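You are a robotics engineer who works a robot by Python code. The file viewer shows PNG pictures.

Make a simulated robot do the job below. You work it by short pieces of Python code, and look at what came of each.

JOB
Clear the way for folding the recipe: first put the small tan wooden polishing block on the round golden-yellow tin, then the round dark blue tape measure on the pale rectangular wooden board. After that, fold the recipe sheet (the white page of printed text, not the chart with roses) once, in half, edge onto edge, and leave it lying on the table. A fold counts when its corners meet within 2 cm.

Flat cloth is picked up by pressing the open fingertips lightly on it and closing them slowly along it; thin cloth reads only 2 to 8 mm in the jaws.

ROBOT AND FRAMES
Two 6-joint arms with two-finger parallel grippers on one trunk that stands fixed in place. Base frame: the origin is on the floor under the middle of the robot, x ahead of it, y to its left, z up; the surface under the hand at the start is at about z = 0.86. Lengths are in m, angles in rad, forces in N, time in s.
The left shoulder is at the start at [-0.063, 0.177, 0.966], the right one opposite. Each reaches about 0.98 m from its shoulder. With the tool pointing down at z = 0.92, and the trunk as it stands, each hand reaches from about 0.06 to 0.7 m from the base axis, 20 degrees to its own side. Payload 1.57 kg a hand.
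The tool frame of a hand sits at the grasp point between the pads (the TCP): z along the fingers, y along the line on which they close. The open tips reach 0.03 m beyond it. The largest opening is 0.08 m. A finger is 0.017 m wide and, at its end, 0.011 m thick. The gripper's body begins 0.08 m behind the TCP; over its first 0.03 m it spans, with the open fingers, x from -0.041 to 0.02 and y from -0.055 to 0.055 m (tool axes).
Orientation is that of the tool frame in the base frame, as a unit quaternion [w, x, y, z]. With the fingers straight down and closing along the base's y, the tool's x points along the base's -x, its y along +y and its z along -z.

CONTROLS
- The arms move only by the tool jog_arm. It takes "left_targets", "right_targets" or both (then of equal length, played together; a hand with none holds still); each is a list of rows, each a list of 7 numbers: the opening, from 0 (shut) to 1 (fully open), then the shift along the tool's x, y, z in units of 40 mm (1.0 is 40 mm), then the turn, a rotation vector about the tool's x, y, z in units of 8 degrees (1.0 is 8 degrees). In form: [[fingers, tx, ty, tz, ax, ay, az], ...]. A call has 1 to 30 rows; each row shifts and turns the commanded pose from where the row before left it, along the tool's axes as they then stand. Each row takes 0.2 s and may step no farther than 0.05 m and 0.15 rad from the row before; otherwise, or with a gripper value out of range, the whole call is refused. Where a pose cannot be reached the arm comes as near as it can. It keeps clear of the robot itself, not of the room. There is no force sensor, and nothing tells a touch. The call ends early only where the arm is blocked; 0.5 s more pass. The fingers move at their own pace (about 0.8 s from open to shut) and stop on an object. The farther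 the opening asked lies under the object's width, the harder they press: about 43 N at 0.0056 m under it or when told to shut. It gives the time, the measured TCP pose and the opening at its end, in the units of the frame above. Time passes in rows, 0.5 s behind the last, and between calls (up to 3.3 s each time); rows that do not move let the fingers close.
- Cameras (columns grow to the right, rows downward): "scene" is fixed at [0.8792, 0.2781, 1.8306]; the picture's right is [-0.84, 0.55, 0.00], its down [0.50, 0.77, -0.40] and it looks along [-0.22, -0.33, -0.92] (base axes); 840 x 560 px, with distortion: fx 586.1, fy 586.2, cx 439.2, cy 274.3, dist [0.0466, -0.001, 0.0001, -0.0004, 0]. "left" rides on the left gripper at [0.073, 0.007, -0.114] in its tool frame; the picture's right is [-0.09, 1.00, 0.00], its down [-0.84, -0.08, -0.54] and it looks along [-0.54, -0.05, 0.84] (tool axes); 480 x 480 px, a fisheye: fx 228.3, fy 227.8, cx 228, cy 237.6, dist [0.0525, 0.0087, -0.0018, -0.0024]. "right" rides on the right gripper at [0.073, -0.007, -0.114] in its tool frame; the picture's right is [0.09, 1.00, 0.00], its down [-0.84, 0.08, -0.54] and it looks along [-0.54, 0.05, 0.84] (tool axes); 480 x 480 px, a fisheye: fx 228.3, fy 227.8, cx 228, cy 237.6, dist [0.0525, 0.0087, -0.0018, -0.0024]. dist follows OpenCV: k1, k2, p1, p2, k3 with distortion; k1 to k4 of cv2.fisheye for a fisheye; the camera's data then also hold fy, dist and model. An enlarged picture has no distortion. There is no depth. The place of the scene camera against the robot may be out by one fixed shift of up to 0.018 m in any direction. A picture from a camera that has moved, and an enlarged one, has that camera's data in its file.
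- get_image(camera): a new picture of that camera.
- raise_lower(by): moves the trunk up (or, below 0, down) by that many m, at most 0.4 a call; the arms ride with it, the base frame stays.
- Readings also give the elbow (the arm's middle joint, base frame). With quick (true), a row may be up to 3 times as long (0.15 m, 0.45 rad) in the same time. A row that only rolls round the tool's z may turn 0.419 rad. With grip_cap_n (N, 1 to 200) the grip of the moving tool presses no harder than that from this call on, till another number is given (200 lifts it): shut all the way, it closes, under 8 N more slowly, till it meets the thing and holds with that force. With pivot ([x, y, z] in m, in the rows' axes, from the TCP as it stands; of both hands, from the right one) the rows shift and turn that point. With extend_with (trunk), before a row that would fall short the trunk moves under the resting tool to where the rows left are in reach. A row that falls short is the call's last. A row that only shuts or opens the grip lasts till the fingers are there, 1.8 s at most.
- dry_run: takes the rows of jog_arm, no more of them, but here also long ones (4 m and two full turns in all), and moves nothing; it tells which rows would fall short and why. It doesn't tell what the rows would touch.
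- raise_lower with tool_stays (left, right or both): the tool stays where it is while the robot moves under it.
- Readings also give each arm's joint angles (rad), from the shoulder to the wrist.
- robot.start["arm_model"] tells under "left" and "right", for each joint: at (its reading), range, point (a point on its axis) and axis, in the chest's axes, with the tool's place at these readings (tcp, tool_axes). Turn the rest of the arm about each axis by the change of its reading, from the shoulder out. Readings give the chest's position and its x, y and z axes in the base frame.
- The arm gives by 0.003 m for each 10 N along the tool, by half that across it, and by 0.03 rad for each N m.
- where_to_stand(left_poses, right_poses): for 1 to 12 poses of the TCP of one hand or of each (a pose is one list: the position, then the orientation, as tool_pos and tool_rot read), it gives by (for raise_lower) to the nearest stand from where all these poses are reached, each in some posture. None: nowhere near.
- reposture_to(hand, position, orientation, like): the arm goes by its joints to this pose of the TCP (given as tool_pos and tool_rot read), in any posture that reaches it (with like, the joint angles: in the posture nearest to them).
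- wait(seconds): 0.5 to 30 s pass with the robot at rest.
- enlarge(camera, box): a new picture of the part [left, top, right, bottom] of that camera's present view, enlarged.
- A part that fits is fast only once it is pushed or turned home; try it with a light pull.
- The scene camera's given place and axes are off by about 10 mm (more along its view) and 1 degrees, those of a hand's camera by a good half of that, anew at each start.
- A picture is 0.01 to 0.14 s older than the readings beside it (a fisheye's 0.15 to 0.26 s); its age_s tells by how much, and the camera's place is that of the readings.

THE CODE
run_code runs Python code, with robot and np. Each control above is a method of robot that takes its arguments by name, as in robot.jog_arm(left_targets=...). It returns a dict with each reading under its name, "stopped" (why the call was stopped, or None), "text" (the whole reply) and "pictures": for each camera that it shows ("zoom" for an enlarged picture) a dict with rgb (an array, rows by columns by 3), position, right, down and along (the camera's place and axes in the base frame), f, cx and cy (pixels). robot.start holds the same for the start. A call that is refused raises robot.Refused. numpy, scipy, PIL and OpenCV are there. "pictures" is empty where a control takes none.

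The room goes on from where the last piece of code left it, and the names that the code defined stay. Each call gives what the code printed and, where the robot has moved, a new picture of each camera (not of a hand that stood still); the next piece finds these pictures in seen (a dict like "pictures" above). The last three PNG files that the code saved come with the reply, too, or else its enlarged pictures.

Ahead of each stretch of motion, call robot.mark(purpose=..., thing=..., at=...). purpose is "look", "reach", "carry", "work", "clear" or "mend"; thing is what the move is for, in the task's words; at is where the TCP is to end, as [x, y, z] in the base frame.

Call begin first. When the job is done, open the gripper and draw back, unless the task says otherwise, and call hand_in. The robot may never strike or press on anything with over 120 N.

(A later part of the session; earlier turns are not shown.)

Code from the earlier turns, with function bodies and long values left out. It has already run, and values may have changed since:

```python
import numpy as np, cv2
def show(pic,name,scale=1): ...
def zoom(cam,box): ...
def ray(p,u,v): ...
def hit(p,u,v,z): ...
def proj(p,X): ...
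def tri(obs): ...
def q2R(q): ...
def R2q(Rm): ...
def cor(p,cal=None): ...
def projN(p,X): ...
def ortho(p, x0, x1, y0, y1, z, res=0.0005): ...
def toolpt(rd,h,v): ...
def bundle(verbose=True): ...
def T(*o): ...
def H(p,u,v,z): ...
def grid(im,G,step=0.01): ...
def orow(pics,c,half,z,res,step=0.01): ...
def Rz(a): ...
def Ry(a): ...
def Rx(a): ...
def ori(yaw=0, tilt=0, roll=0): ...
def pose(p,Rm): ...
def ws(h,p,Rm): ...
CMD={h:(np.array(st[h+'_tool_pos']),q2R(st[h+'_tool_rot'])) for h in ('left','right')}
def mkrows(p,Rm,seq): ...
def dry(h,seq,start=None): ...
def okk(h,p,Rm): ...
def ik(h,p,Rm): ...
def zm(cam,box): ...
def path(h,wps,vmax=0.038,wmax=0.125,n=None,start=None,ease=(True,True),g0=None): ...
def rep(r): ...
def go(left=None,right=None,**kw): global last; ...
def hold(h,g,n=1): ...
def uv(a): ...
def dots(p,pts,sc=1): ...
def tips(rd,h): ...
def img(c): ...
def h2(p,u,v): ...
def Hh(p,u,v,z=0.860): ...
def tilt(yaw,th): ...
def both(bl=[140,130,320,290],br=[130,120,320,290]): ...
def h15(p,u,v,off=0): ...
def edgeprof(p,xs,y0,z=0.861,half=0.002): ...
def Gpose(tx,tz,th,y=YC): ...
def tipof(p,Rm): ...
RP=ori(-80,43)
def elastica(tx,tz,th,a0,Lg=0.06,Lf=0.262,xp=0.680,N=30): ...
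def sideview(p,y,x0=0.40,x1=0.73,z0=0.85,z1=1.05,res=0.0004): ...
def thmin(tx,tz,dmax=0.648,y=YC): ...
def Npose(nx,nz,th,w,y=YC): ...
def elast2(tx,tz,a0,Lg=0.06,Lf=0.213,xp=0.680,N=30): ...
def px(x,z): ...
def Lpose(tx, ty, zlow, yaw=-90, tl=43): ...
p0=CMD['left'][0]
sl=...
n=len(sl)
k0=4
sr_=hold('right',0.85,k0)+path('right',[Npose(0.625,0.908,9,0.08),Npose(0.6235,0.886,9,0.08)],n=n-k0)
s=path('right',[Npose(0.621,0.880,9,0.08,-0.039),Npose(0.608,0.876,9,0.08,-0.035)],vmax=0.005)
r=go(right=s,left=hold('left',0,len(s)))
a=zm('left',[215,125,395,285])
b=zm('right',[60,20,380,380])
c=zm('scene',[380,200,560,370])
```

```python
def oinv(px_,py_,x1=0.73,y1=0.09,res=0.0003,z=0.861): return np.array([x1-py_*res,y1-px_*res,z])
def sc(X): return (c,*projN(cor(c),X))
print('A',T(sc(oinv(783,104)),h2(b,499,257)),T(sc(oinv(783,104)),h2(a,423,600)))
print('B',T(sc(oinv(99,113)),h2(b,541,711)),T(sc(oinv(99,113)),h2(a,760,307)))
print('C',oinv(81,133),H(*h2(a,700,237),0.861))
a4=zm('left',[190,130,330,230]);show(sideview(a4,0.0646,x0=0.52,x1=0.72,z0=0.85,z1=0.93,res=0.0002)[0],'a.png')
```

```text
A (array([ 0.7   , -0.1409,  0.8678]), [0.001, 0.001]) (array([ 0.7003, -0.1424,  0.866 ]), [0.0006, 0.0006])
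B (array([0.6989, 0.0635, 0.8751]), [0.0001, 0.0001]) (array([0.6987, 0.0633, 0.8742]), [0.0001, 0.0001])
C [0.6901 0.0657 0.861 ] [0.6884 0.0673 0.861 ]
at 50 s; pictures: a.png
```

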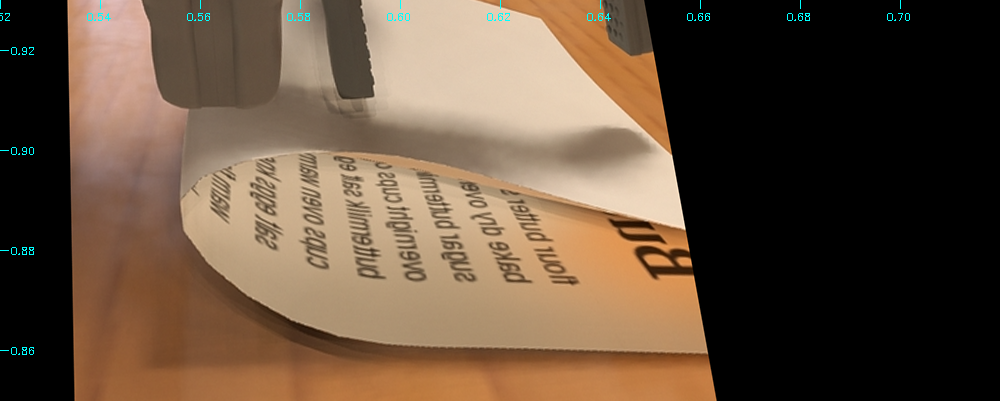

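```python
sr_=path('right',[Npose(0.600,0.875,9,0.08,-0.035)],n=4)
sl=path('left',[(*Lpose(0.565,0.035,0.910),0),(*Lpose(0.563,0.022,0.895),0),(*Lpose(0.558,0.02,0.874),0)],vmax=0.013)
print(len(sl),robot.dry_run(left_targets=mkrows(*CMD['left'],sl),right_targets=mkrows(*CMD['right'],sr_+[sr_[-1]]*(len(sl)-4)))['text'])
robot.mark(purpose='work',thing='recipe sheet',at=[float(v) for v in Lpose(0.555,0.02,0.860)[0]])
r=go(left=sl,right=sr_)
def look():
    global a,b,c
    a=zm('left',[150,110,400,300]);b=zm('right',[110,10,440,380]);c=zm('scene',[380,200,560,370])
    show(grid(*ortho(c,0.52,0.73,-0.17,0.09,0.861,0.0003)),'s.png');show(a,'a.png',2);show(b,'b.png',2)
look()
```

```text
10 every row is in reach
left [0.5567 0.0347 0.9026] err mm [-1.3  0.5  0.9] rot deg [-0.05 -0.02  0.18] w 0.0
right [ 0.6348 -0.0333  0.912 ] err mm [-0.   1.7  1.1] rot deg [-0.    0.08  0.  ] w 0.0798
stopped: None clock 52.3 chest [-0.0926, -0.0001, 0.9716]
at 52 s; pictures: scene, right, left, s.png, a.png, b.png
```

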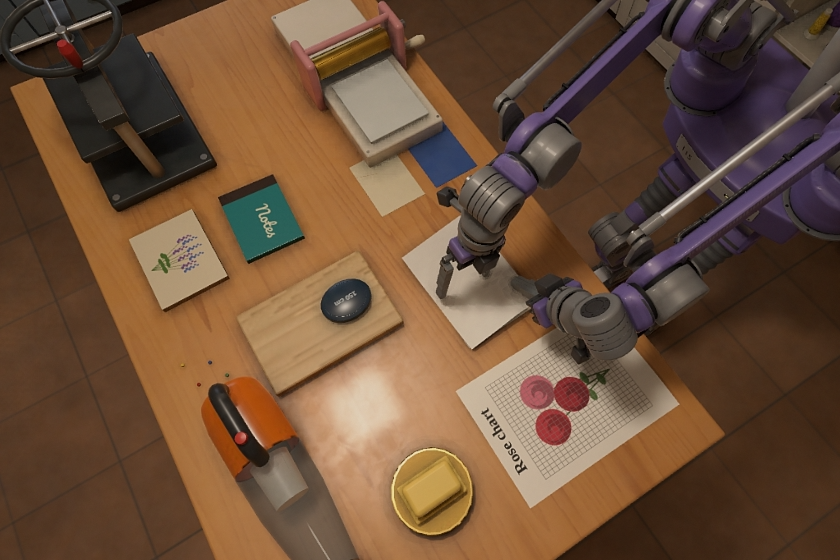

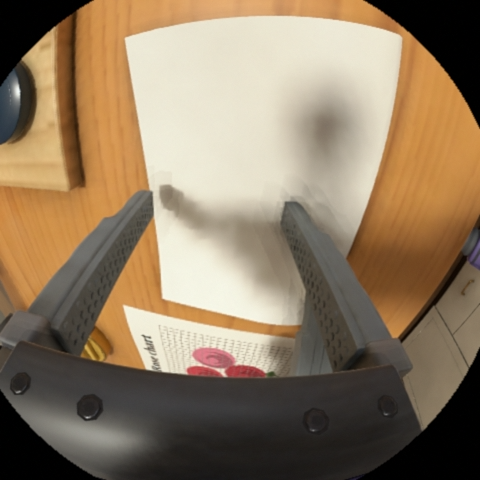

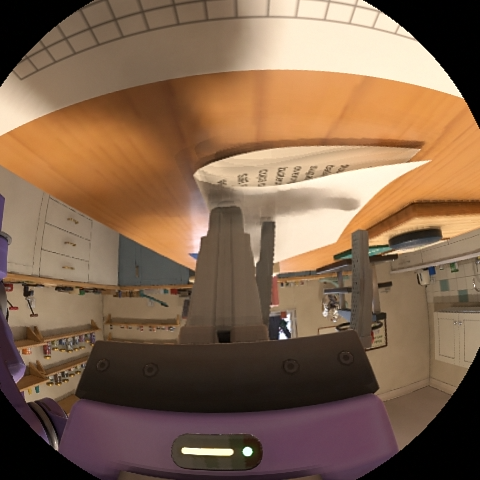

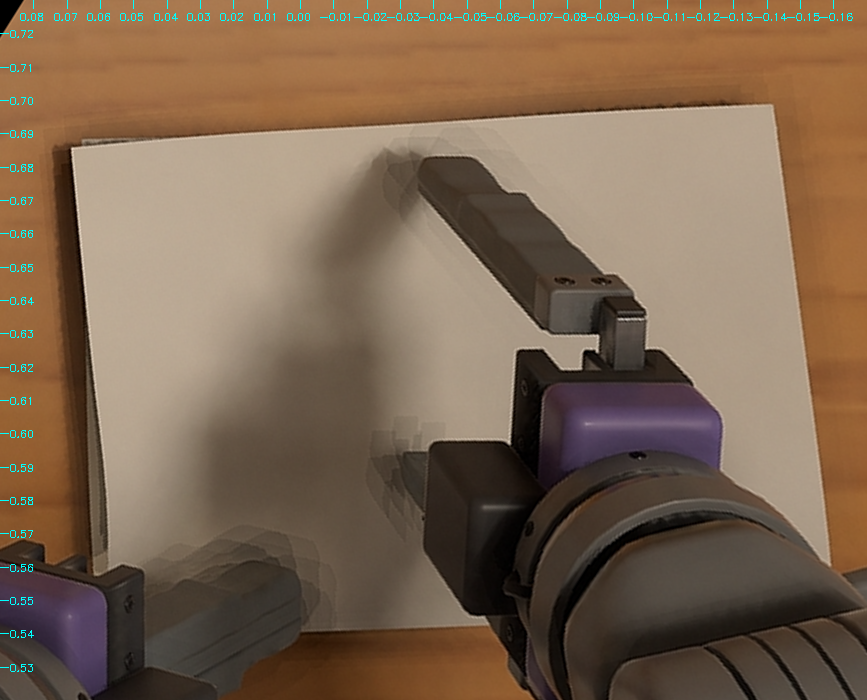

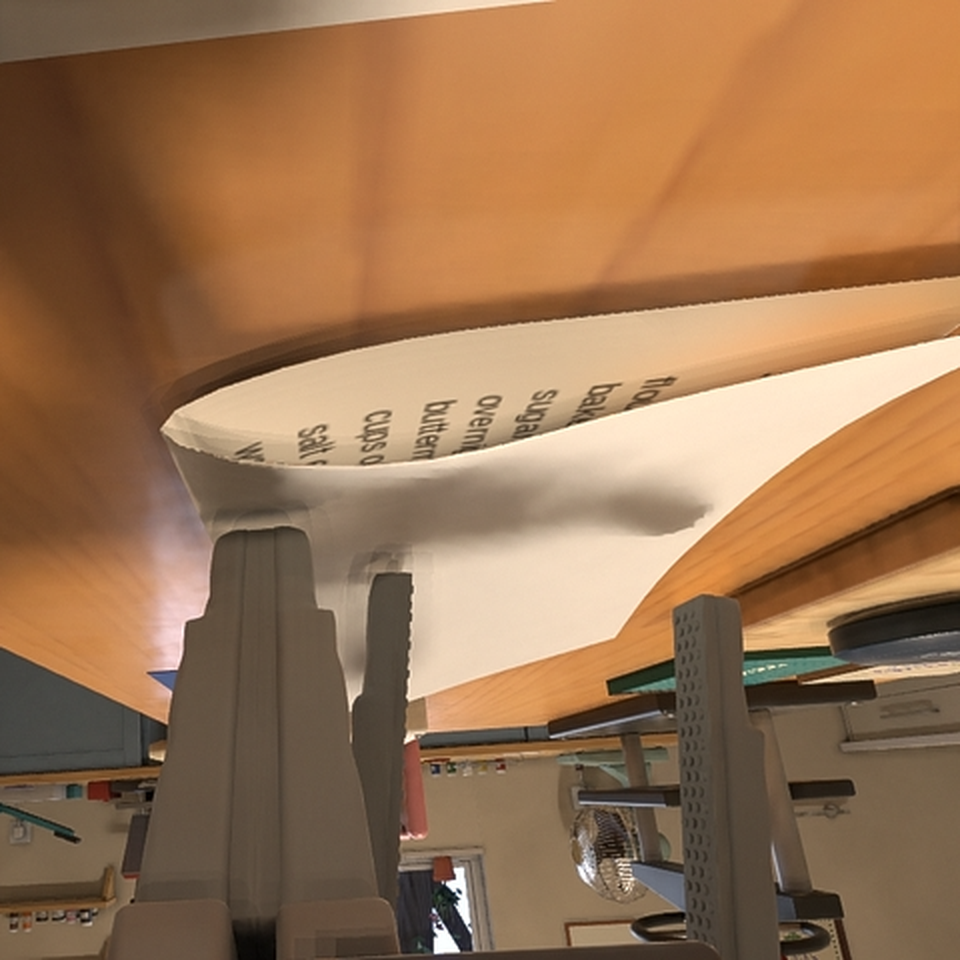

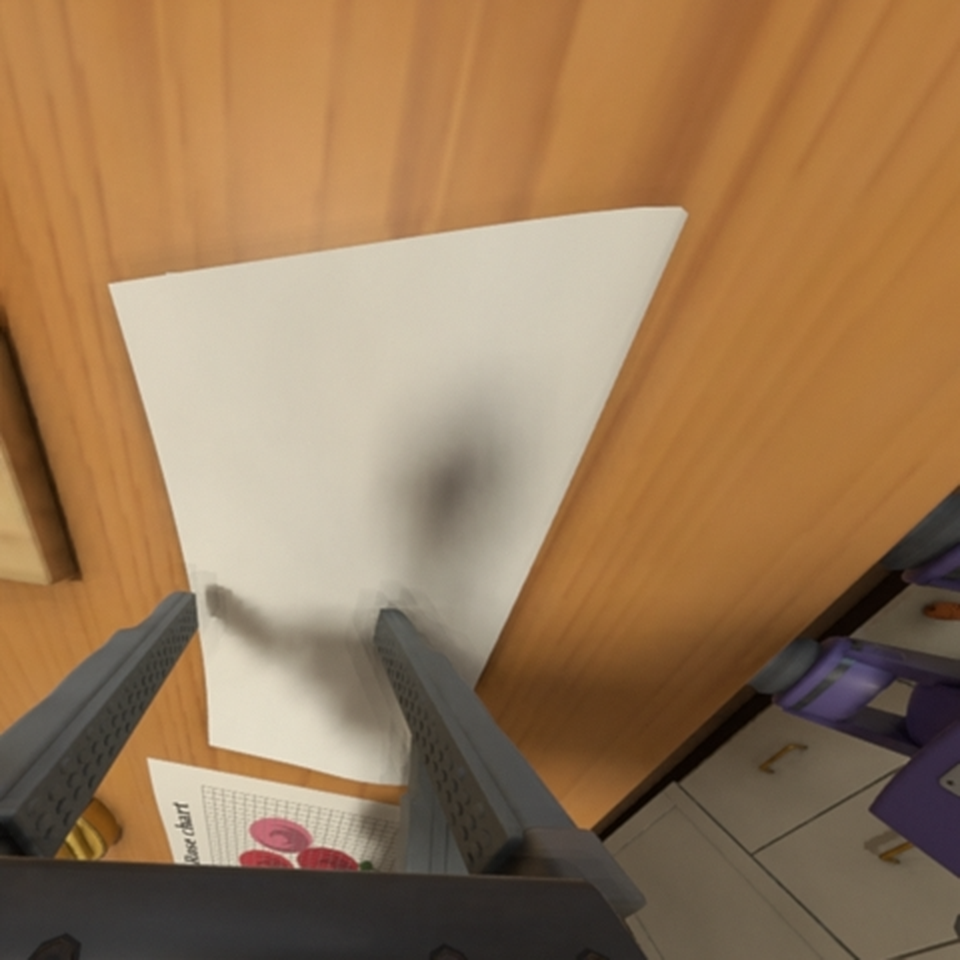

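```python
print('A',T(sc(oinv(773,105)),h2(b,110,284)),T(sc(oinv(773,105)),h2(a,617,638)))
print('B',T(sc(oinv(71,148)),h2(b,209,745)))
print('C',oinv(81,139),'D',H(*h2(b,166,273),0.861))
print('fold right end',[H(*h2(b,687,213),zz) for zz in (0.865,0.875,0.885)])
print('fold left end',T(h2(a,160,430),h2(b,400,783)),[H(*h2(a,160,430),zz) for zz in (0.865,0.875)], T(h2(a,170,668),h2(b,687,213)))
b5=zm('right',[115,20,195,70]);show(b5,'b.png',2)
show(sideview(a,0.066,x0=0.52,x1=0.72,z0=0.85,z1=0.93,res=0.0002)[0],'a.png')
```

```text
A (array([ 0.7022, -0.1323,  0.8806]), [0.0009, 0.0009]) (array([ 0.702 , -0.1345,  0.8774]), [0.0004, 0.0004])
B (array([0.6887, 0.0711, 0.8734]), [0.0006, 0.0006])
C [0.6883 0.0657 0.861 ] D [ 0.6936 -0.1408  0.861 ]
fold right end [array([ 0.5473, -0.1551,  0.865 ]), array([ 0.5526, -0.1506,  0.875 ]), array([ 0.5578, -0.1461,  0.885 ])]
fold left end (array([0.5547, 0.0735, 0.8767]), [0.0089, 0.0089]) [array([0.5414, 0.0477, 0.865 ]), array([0.5448, 0.0648, 0.875 ])] (array([ 0.5218, -0.1583,  0.8628]), [0.0216, 0.0216])
at 52 s; pictures: b.png, a.png
```

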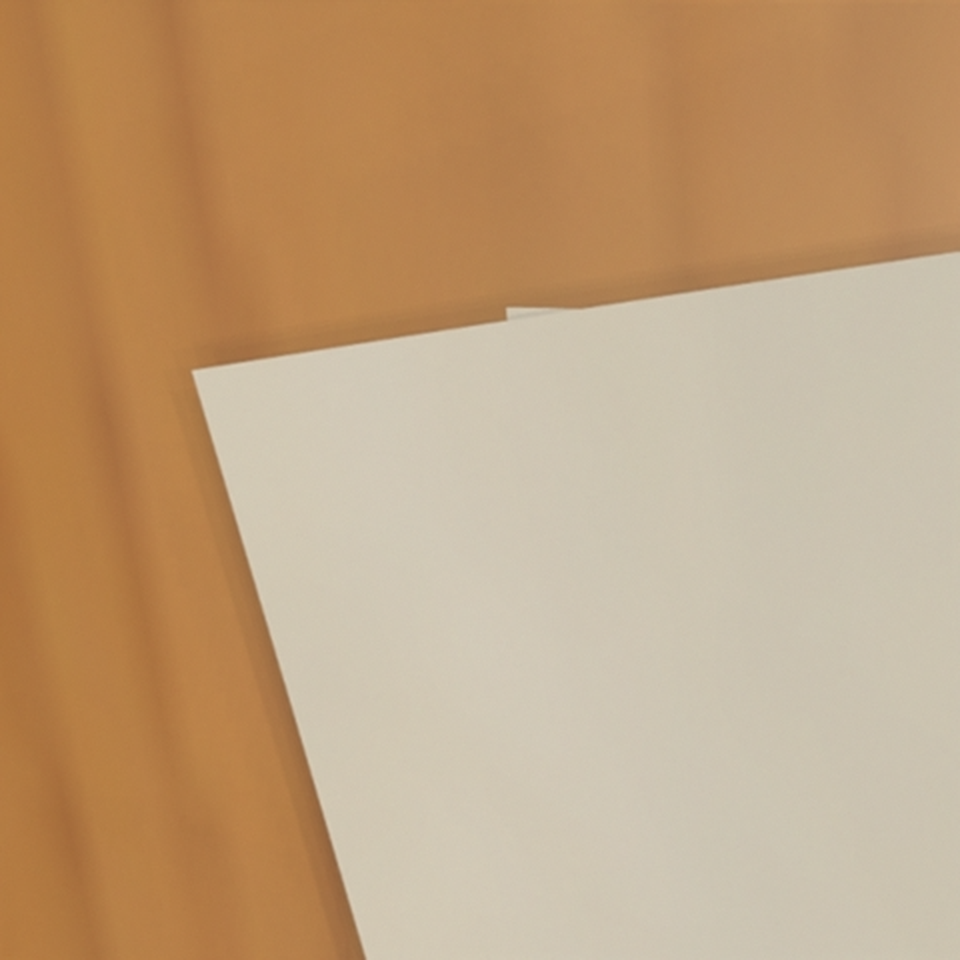

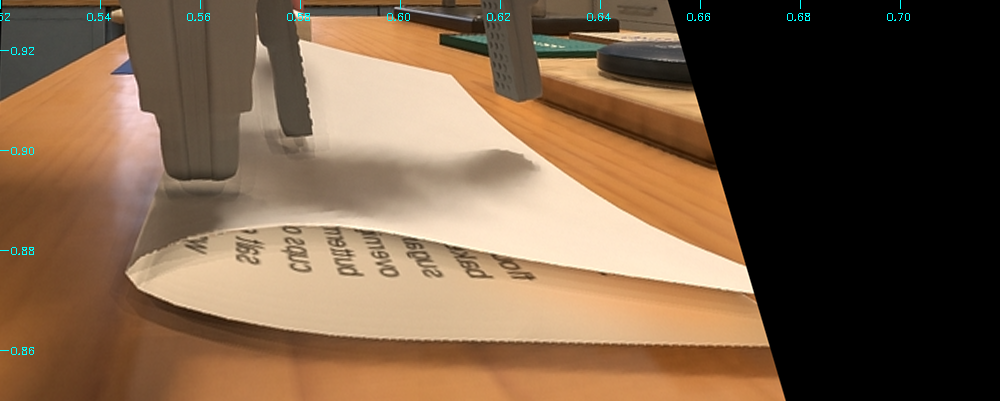

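```python
sr_=path('right',[Npose(0.598,0.872,9,0.08,-0.0385)],n=3)
sl=hold('left',0,1)+path('left',[(*Lpose(0.555,0.02,0.860),0)],n=5)
r=go(left=sl,right=sr_)
look()
```

```text
left [0.5548 0.034  0.8885] err mm [-0.2 -0.2  0.8] rot deg [-0.12  0.06  0.15] w 0.0
right [ 0.6329 -0.0375  0.9079] err mm [0.1 1.  0. ] rot deg [-0.    0.08  0.  ] w 0.0798
stopped: None clock 53.7 chest [-0.0925, -0.0001, 0.9716]
at 54 s; pictures: scene, right, left, s.png, a.png, b.png
```

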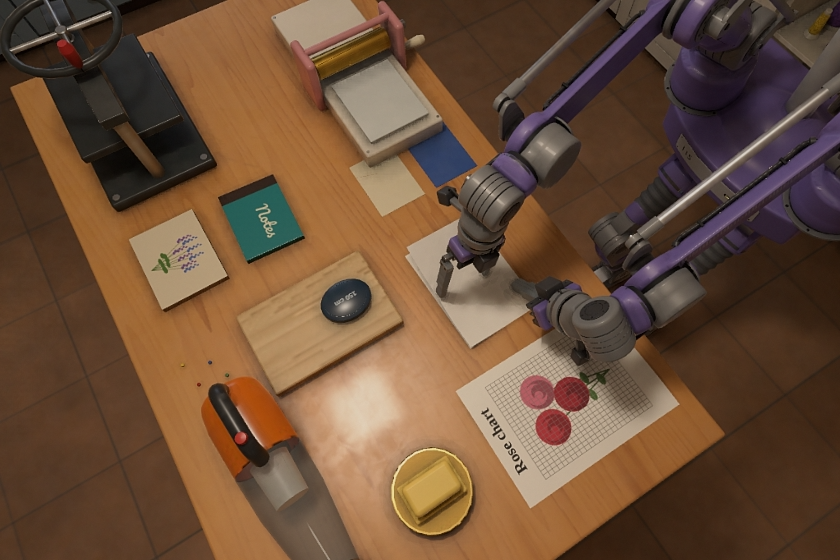

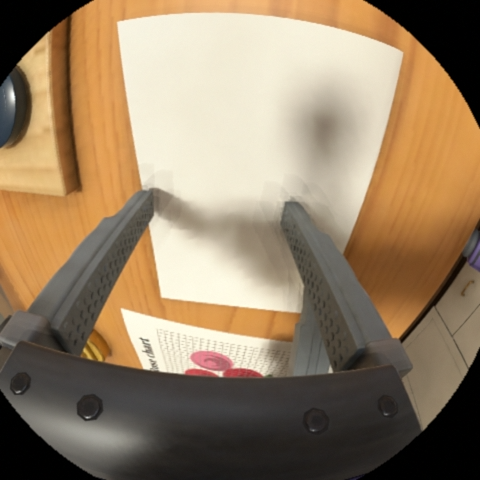

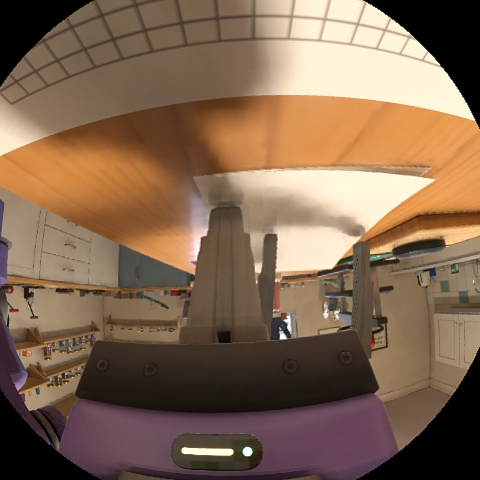

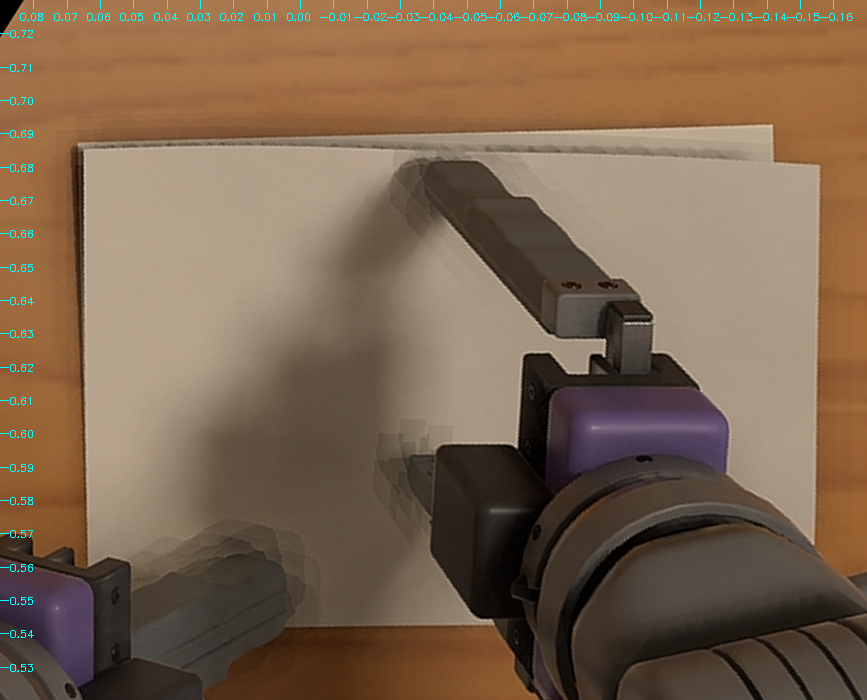

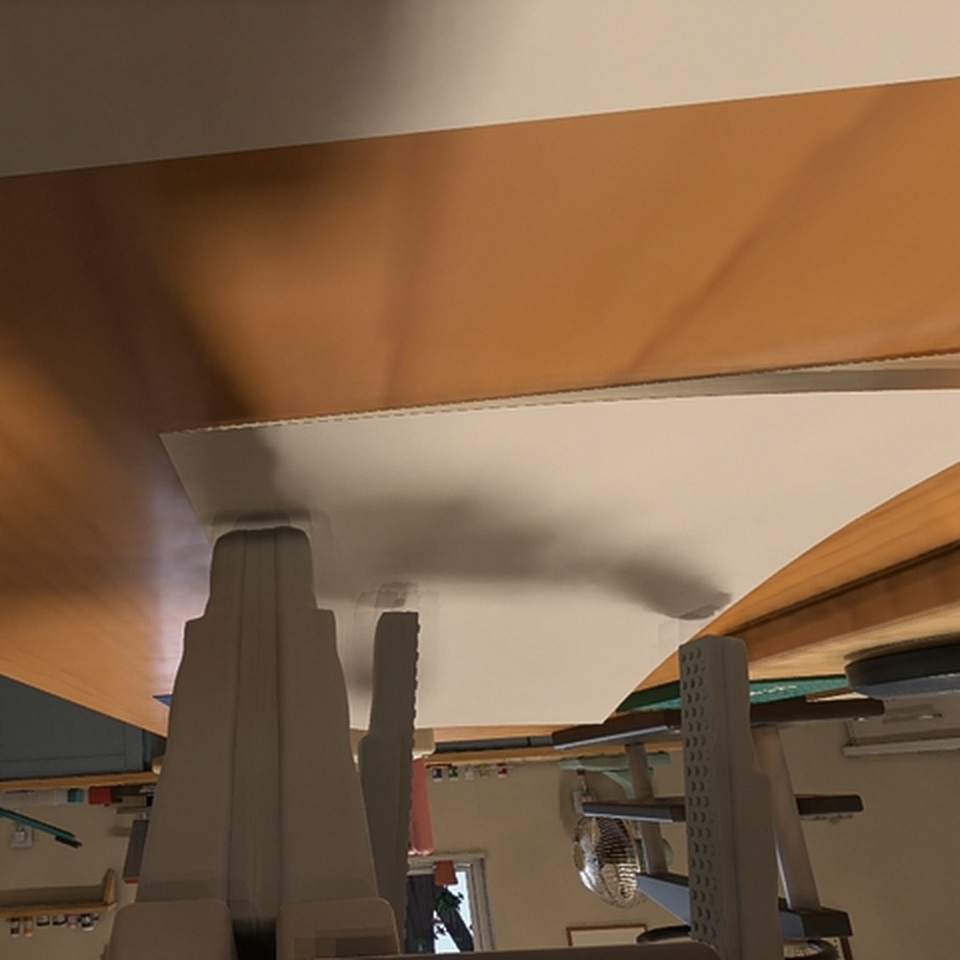

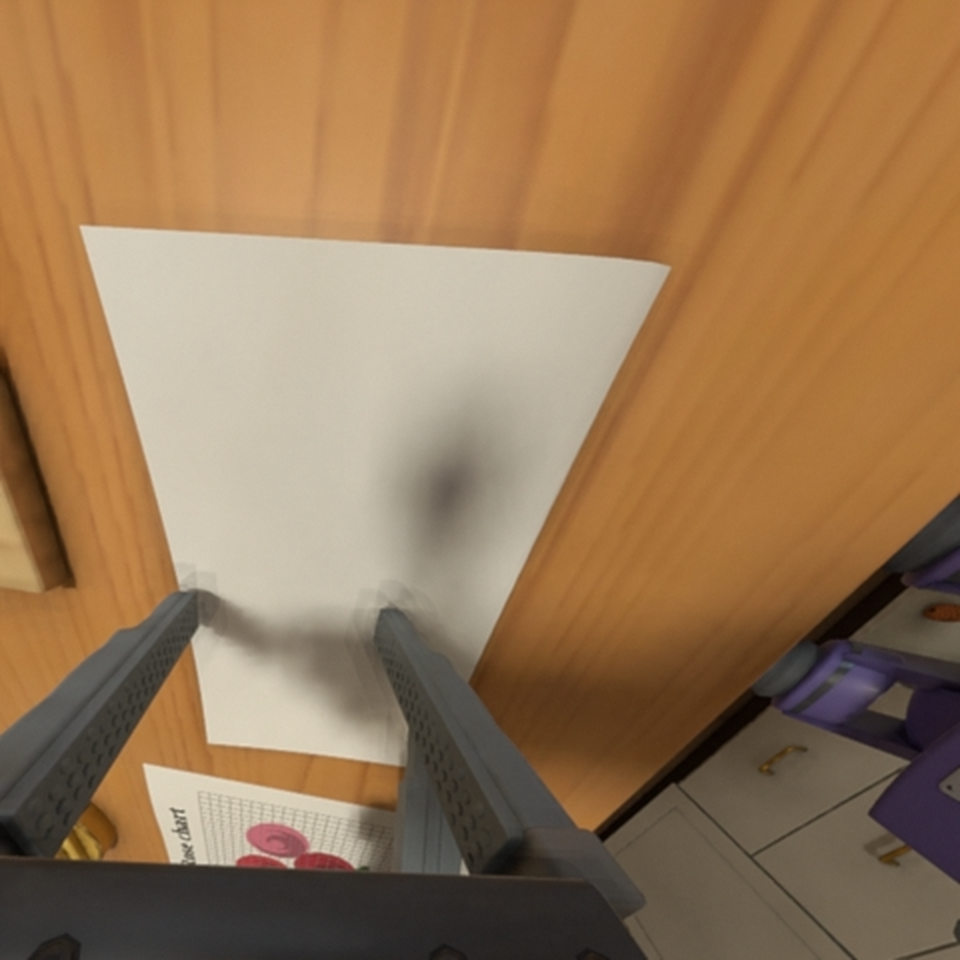

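```python
print('A',T(sc(oinv(820,165)),h2(b,80,226)),T(sc(oinv(820,165)),h2(a,603,723)))
print('B',T(sc(oinv(83,149)),h2(b,207,742)))
print('C',oinv(78,143),'D',oinv(772,125))
print('fold right end',[H(*h2(b,670,267),zz) for zz in (0.862,0.87,0.88)])
print('fold left end',H(*h2(a,160,434),0.862))
print('fold mid',[H(*h2(b,475,672),zz) for zz in (0.862,0.868)],oinv(300,627),oinv(490,625))
print(H(*h2(a,185,490),0.862),H(*h2(a,205,530),0.862))
```

```text
A (array([ 0.689 , -0.1365,  0.9011]), [0.0013, 0.0013]) (array([ 0.6892, -0.1384,  0.8991]), [0.0008, 0.0008])
B (array([0.6875, 0.0666, 0.8689]), [0.0007, 0.0007])
C [0.6871 0.0666 0.861 ] D [ 0.6925 -0.1416  0.861 ]
fold right end [array([ 0.5424, -0.1484,  0.862 ]), array([ 0.5467, -0.1453,  0.87  ]), array([ 0.5521, -0.1414,  0.88  ])]
fold left end [0.5417 0.0672 0.862 ]
fold mid [array([ 0.5433, -0.0131,  0.862 ]), array([ 0.5465, -0.0166,  0.868 ])] [0.5419 0.     0.861 ] [ 0.5425 -0.057   0.861 ]
[0.542  0.0457 0.862 ] [0.5428 0.0246 0.862 ]
at 54 s; pictures: none, as the robot has not moved
```

```python
Rv=ori(90,0)
Q=np.array([0.555,-0.102,0.8895])
p0=CMD['right'][0]
sr_=path('right',[(p0+[-0.006,-0.004,0.022],tilt(90,8),0.85),(np.array([0.585,-0.082,0.935]),tilt(90,3),0.15),(Q+[0.003,0,0.024],Rv,0.0),(Q+[0,0,0.003],Rv,0.0)],vmax=0.018)+[(Q,Rv,0.0)]
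sl=[(*Lpose(0.555,0.02,0.859),0)]*len(sr_)
print(len(sr_),robot.dry_run(left_targets=mkrows(*CMD['left'],sl),right_targets=mkrows(*CMD['right'],sr_))['text'])
robot.mark(purpose='work',thing='recipe sheet',at=[float(v) for v in Q])
r=go(left=sl,right=sr_)
def look():
    global a,b,c
    a=zm('left',[170,130,450,300]);b=zm('right',[30,110,300,360]);c=zm('scene',[380,200,560,370])
    show(grid(*ortho(c,0.52,0.73,-0.17,0.09,0.861,0.0003)),'s.png');show(a,'a.png',2);show(b,'b.png',2)
look()
```

```text
12 every row is in reach
left [0.5543 0.0343 0.8883] err mm [-0.7  0.1  1.6] rot deg [-0.08  0.01  0.26] w 0.0
right [ 0.554  -0.1012  0.8907] err mm [-1.   0.8  1.2] rot deg [ 0.08 -0.08 -0.16] w 0.0
stopped: None clock 56.7 chest [-0.093, -0.0001, 0.9717]
at 58 s; pictures: scene, right, s.png, a.png, b.png
```

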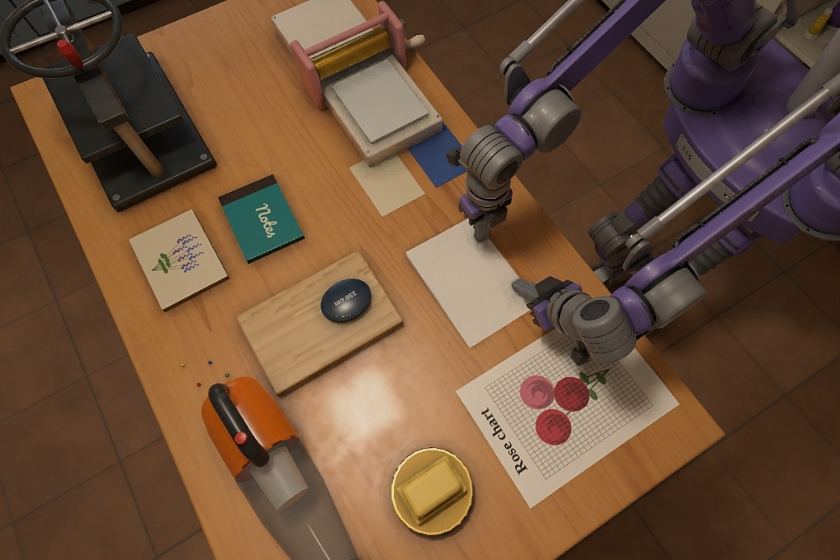

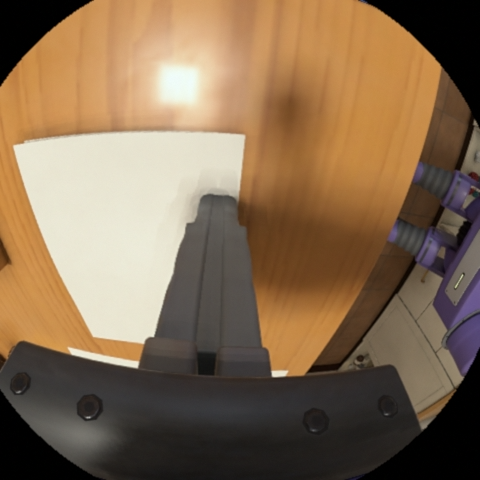

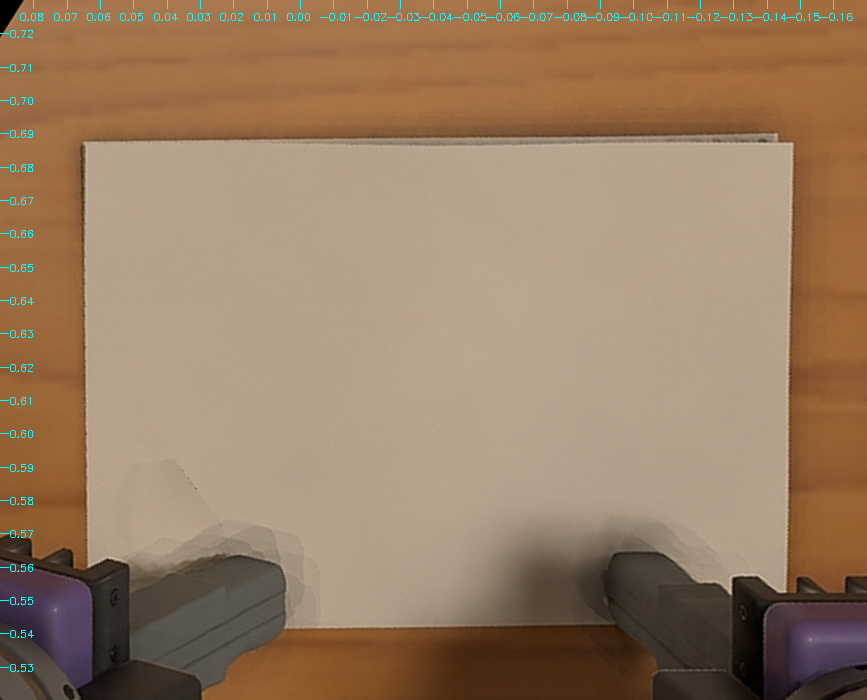

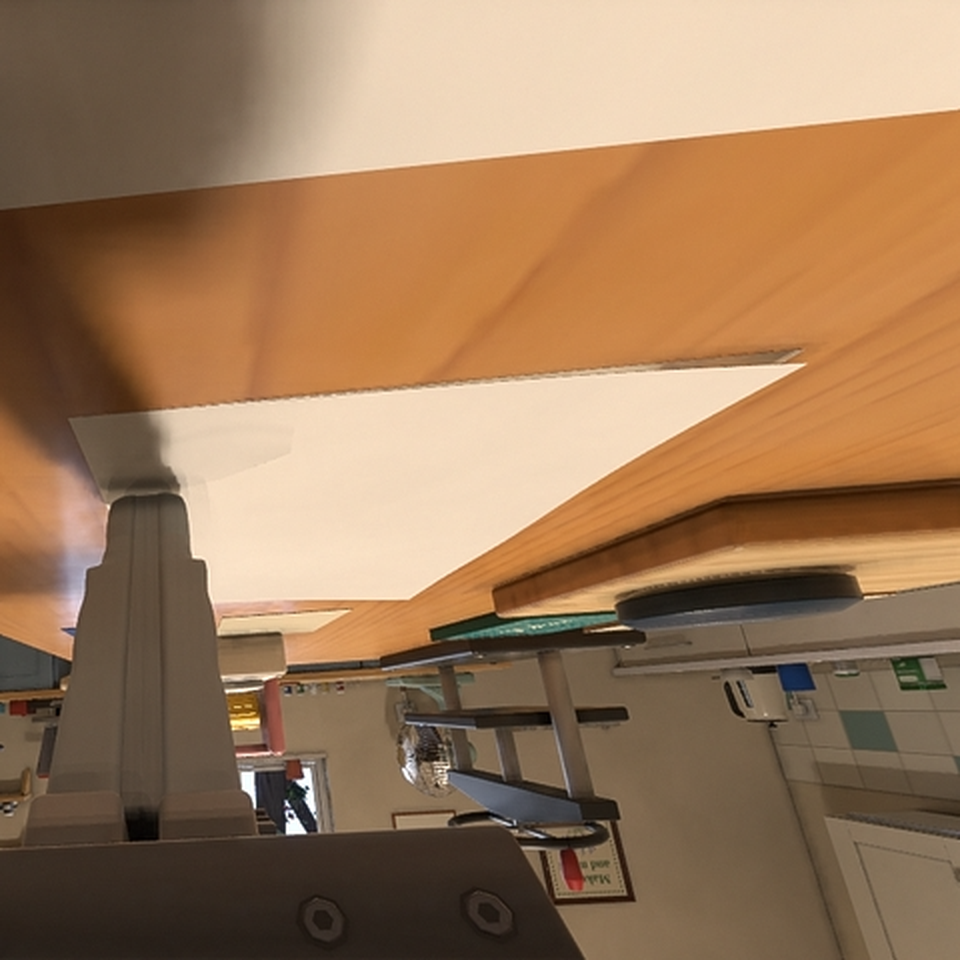

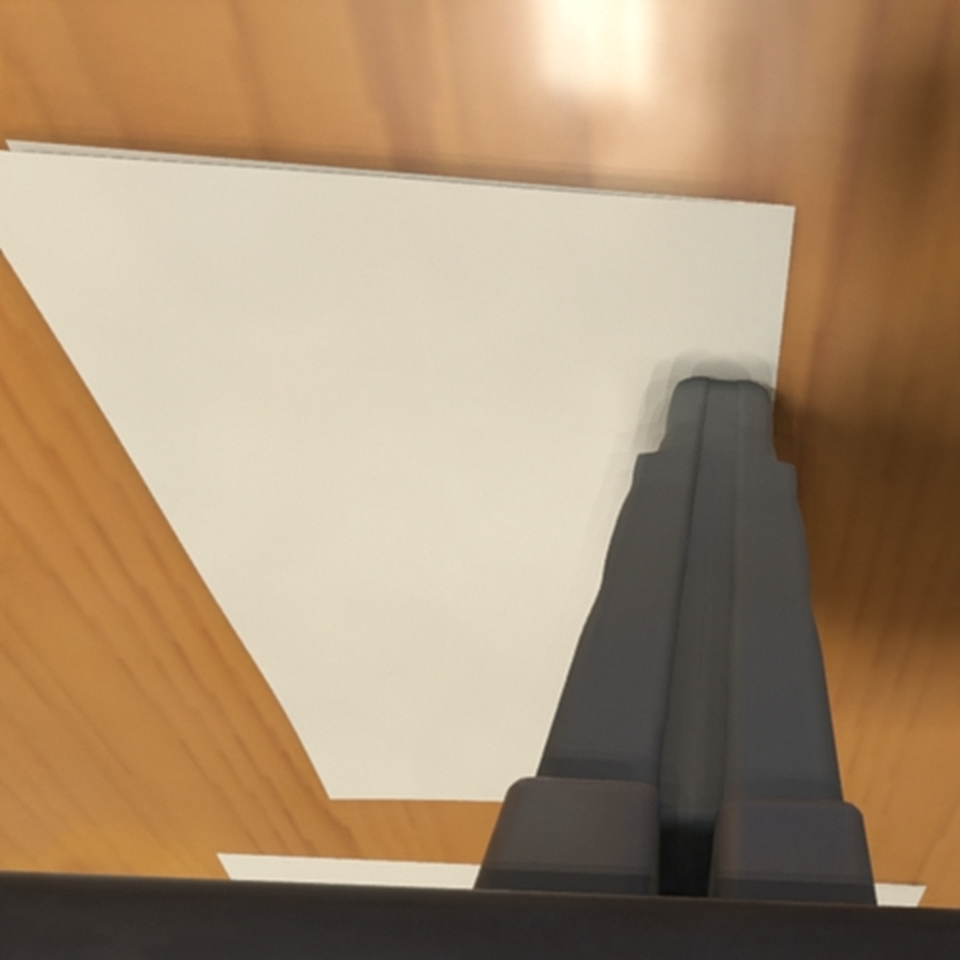

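```python
pl,Rl=CMD['left'];pr,Rr=CMD['right']
robot.mark(purpose='clear',thing='recipe sheet',at=[float(v) for v in pr+[-0.004,0,0.04]])
sl=path('left',[(pl+[0,0,0.010],Rl,0),(pl+[-0.004,0.012,0.04],Rl,0.3)],n=6);sr_=path('right',[(pr+[0,0,0.010],Rr,0),(pr+[-0.004,0,0.04],Rr,0.3)],n=6)
r=go(left=sl,right=sr_)
a=zm('left',[170,100,450,300]);b=zm('right',[10,90,300,360]);c=zm('scene',[380,200,560,370])
show(grid(*ortho(c,0.52,0.73,-0.17,0.09,0.861,0.0003)),'s.png');show(a,'a.png',2);show(b,'b.png',2)
```

```text
left [0.5509 0.0467 0.9274] err mm [-0.1  0.5  0.7] rot deg [ 0.03 -0.09  0.21] w 0.027
right [ 0.5514 -0.1013  0.929 ] err mm [ 0.4  0.7 -0.5] rot deg [ 0.16 -0.   -0.16] w 0.0238
stopped: None clock 59.8 chest [-0.0926, -0.0001, 0.9716]
at 60 s; pictures: scene, right, left, s.png, a.png, b.png
```

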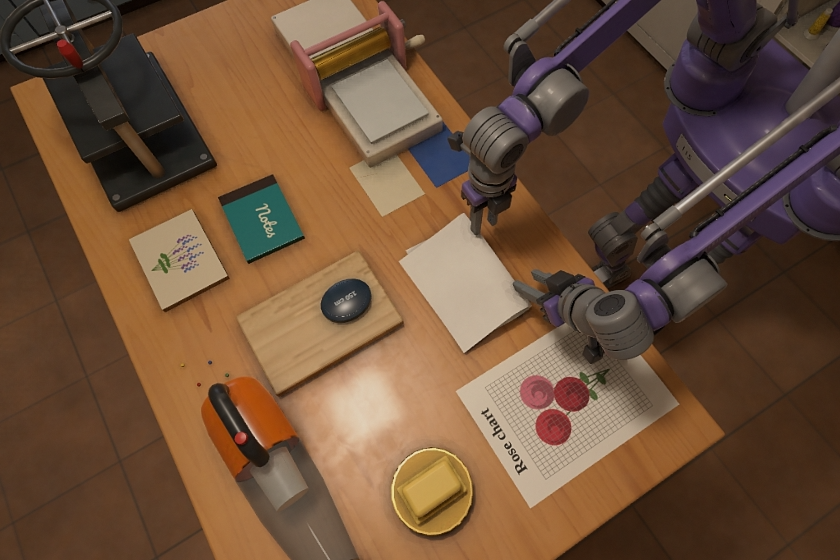

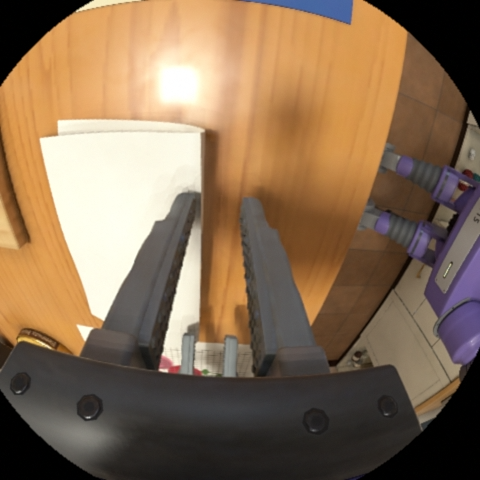

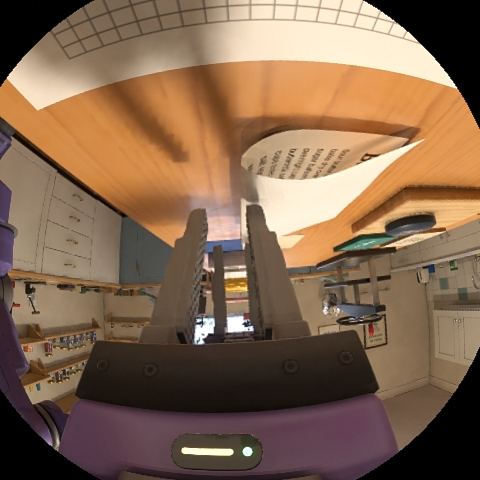

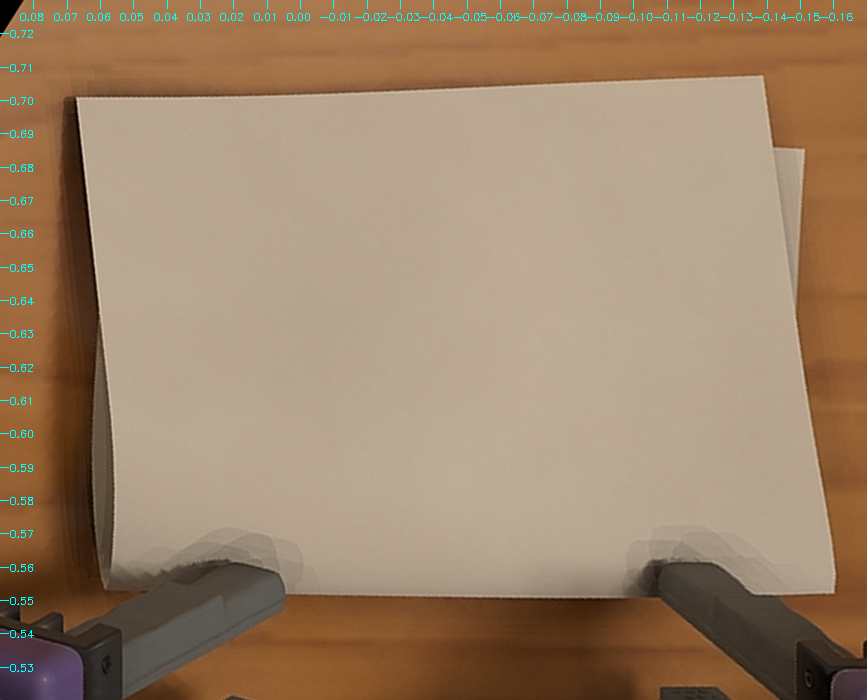

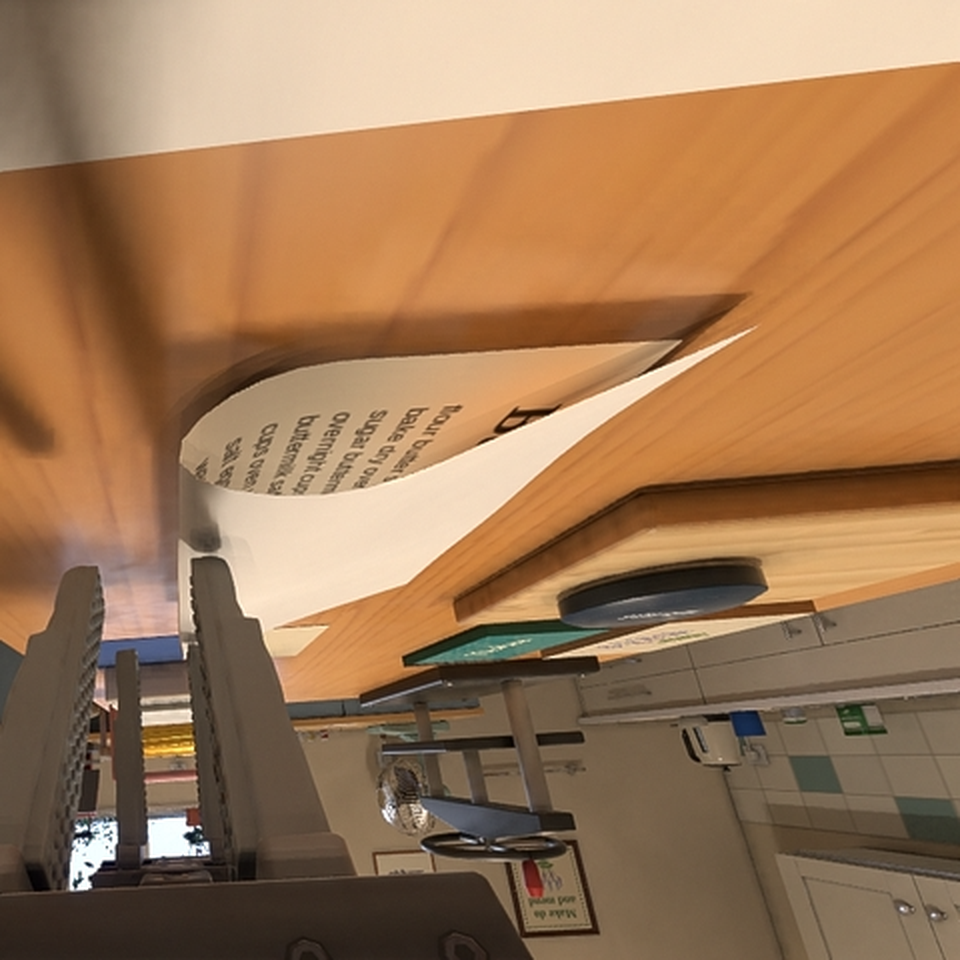

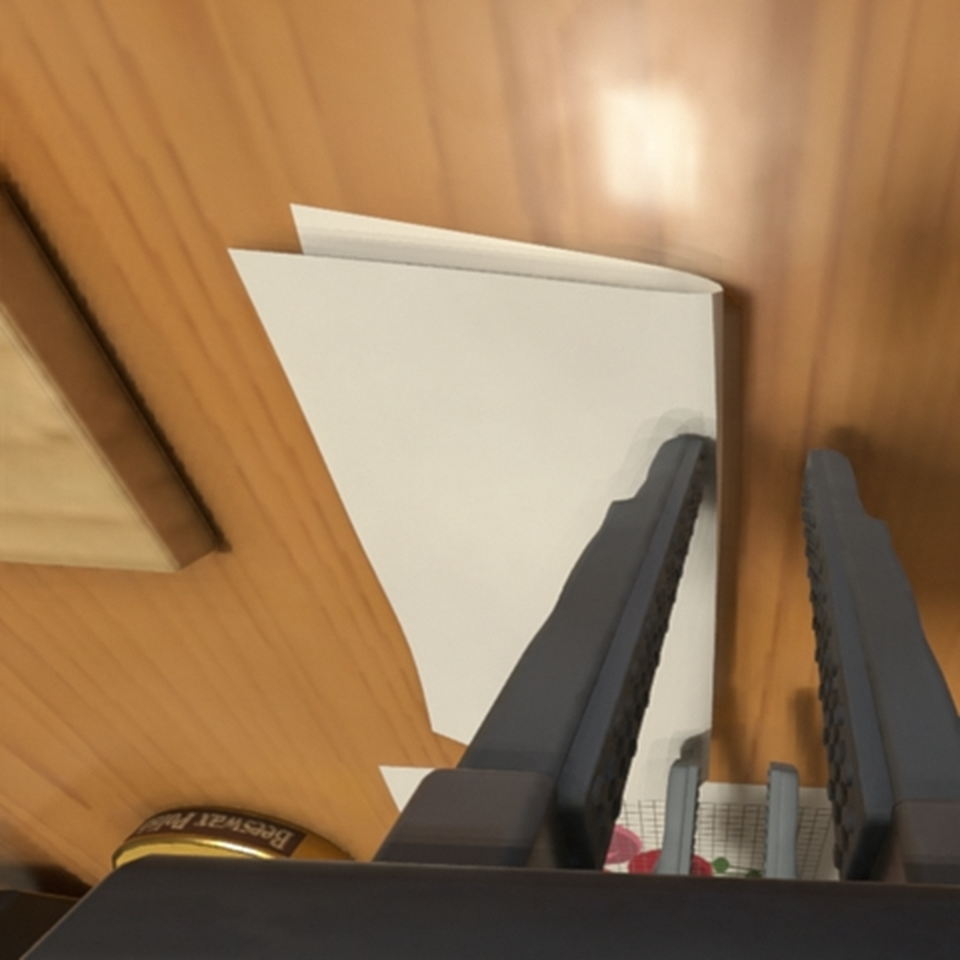

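```python
print('A',T(sc(oinv(763,75)),h2(b,228,248)))
print('B',T(sc(oinv(77,98)),h2(a,757,327)),T(sc(oinv(77,98)),h2(b,432,730)))
print('C',H(*h2(a,683,340),0.861),'D',oinv(805,150),H(*h2(b,290,204),0.861))
a4=zm('left',[225,115,345,215]);show(sideview(a4,0.063,x0=0.53,x1=0.65,z0=0.85,z1=0.92,res=0.000125)[0],'a.png')
a5=zm('left',[228,135,308,215]);show(a5,'a5.png',2)
b5=zm('right',[150,110,230,190]);show(b5,'b.png',2)
```

```text
A (array([ 0.7072, -0.1377,  0.8614]), [0.001, 0.001])
B (array([0.7023, 0.0691, 0.8677]), [0.0008, 0.0008]) (array([0.7021, 0.0684, 0.8681]), [0.0002, 0.0002])
C [0.6968 0.0597 0.861 ] D [ 0.685  -0.1515  0.861 ] [ 0.6849 -0.1492  0.861 ]
at 60 s; pictures: a.png, a5.png, b.png
```

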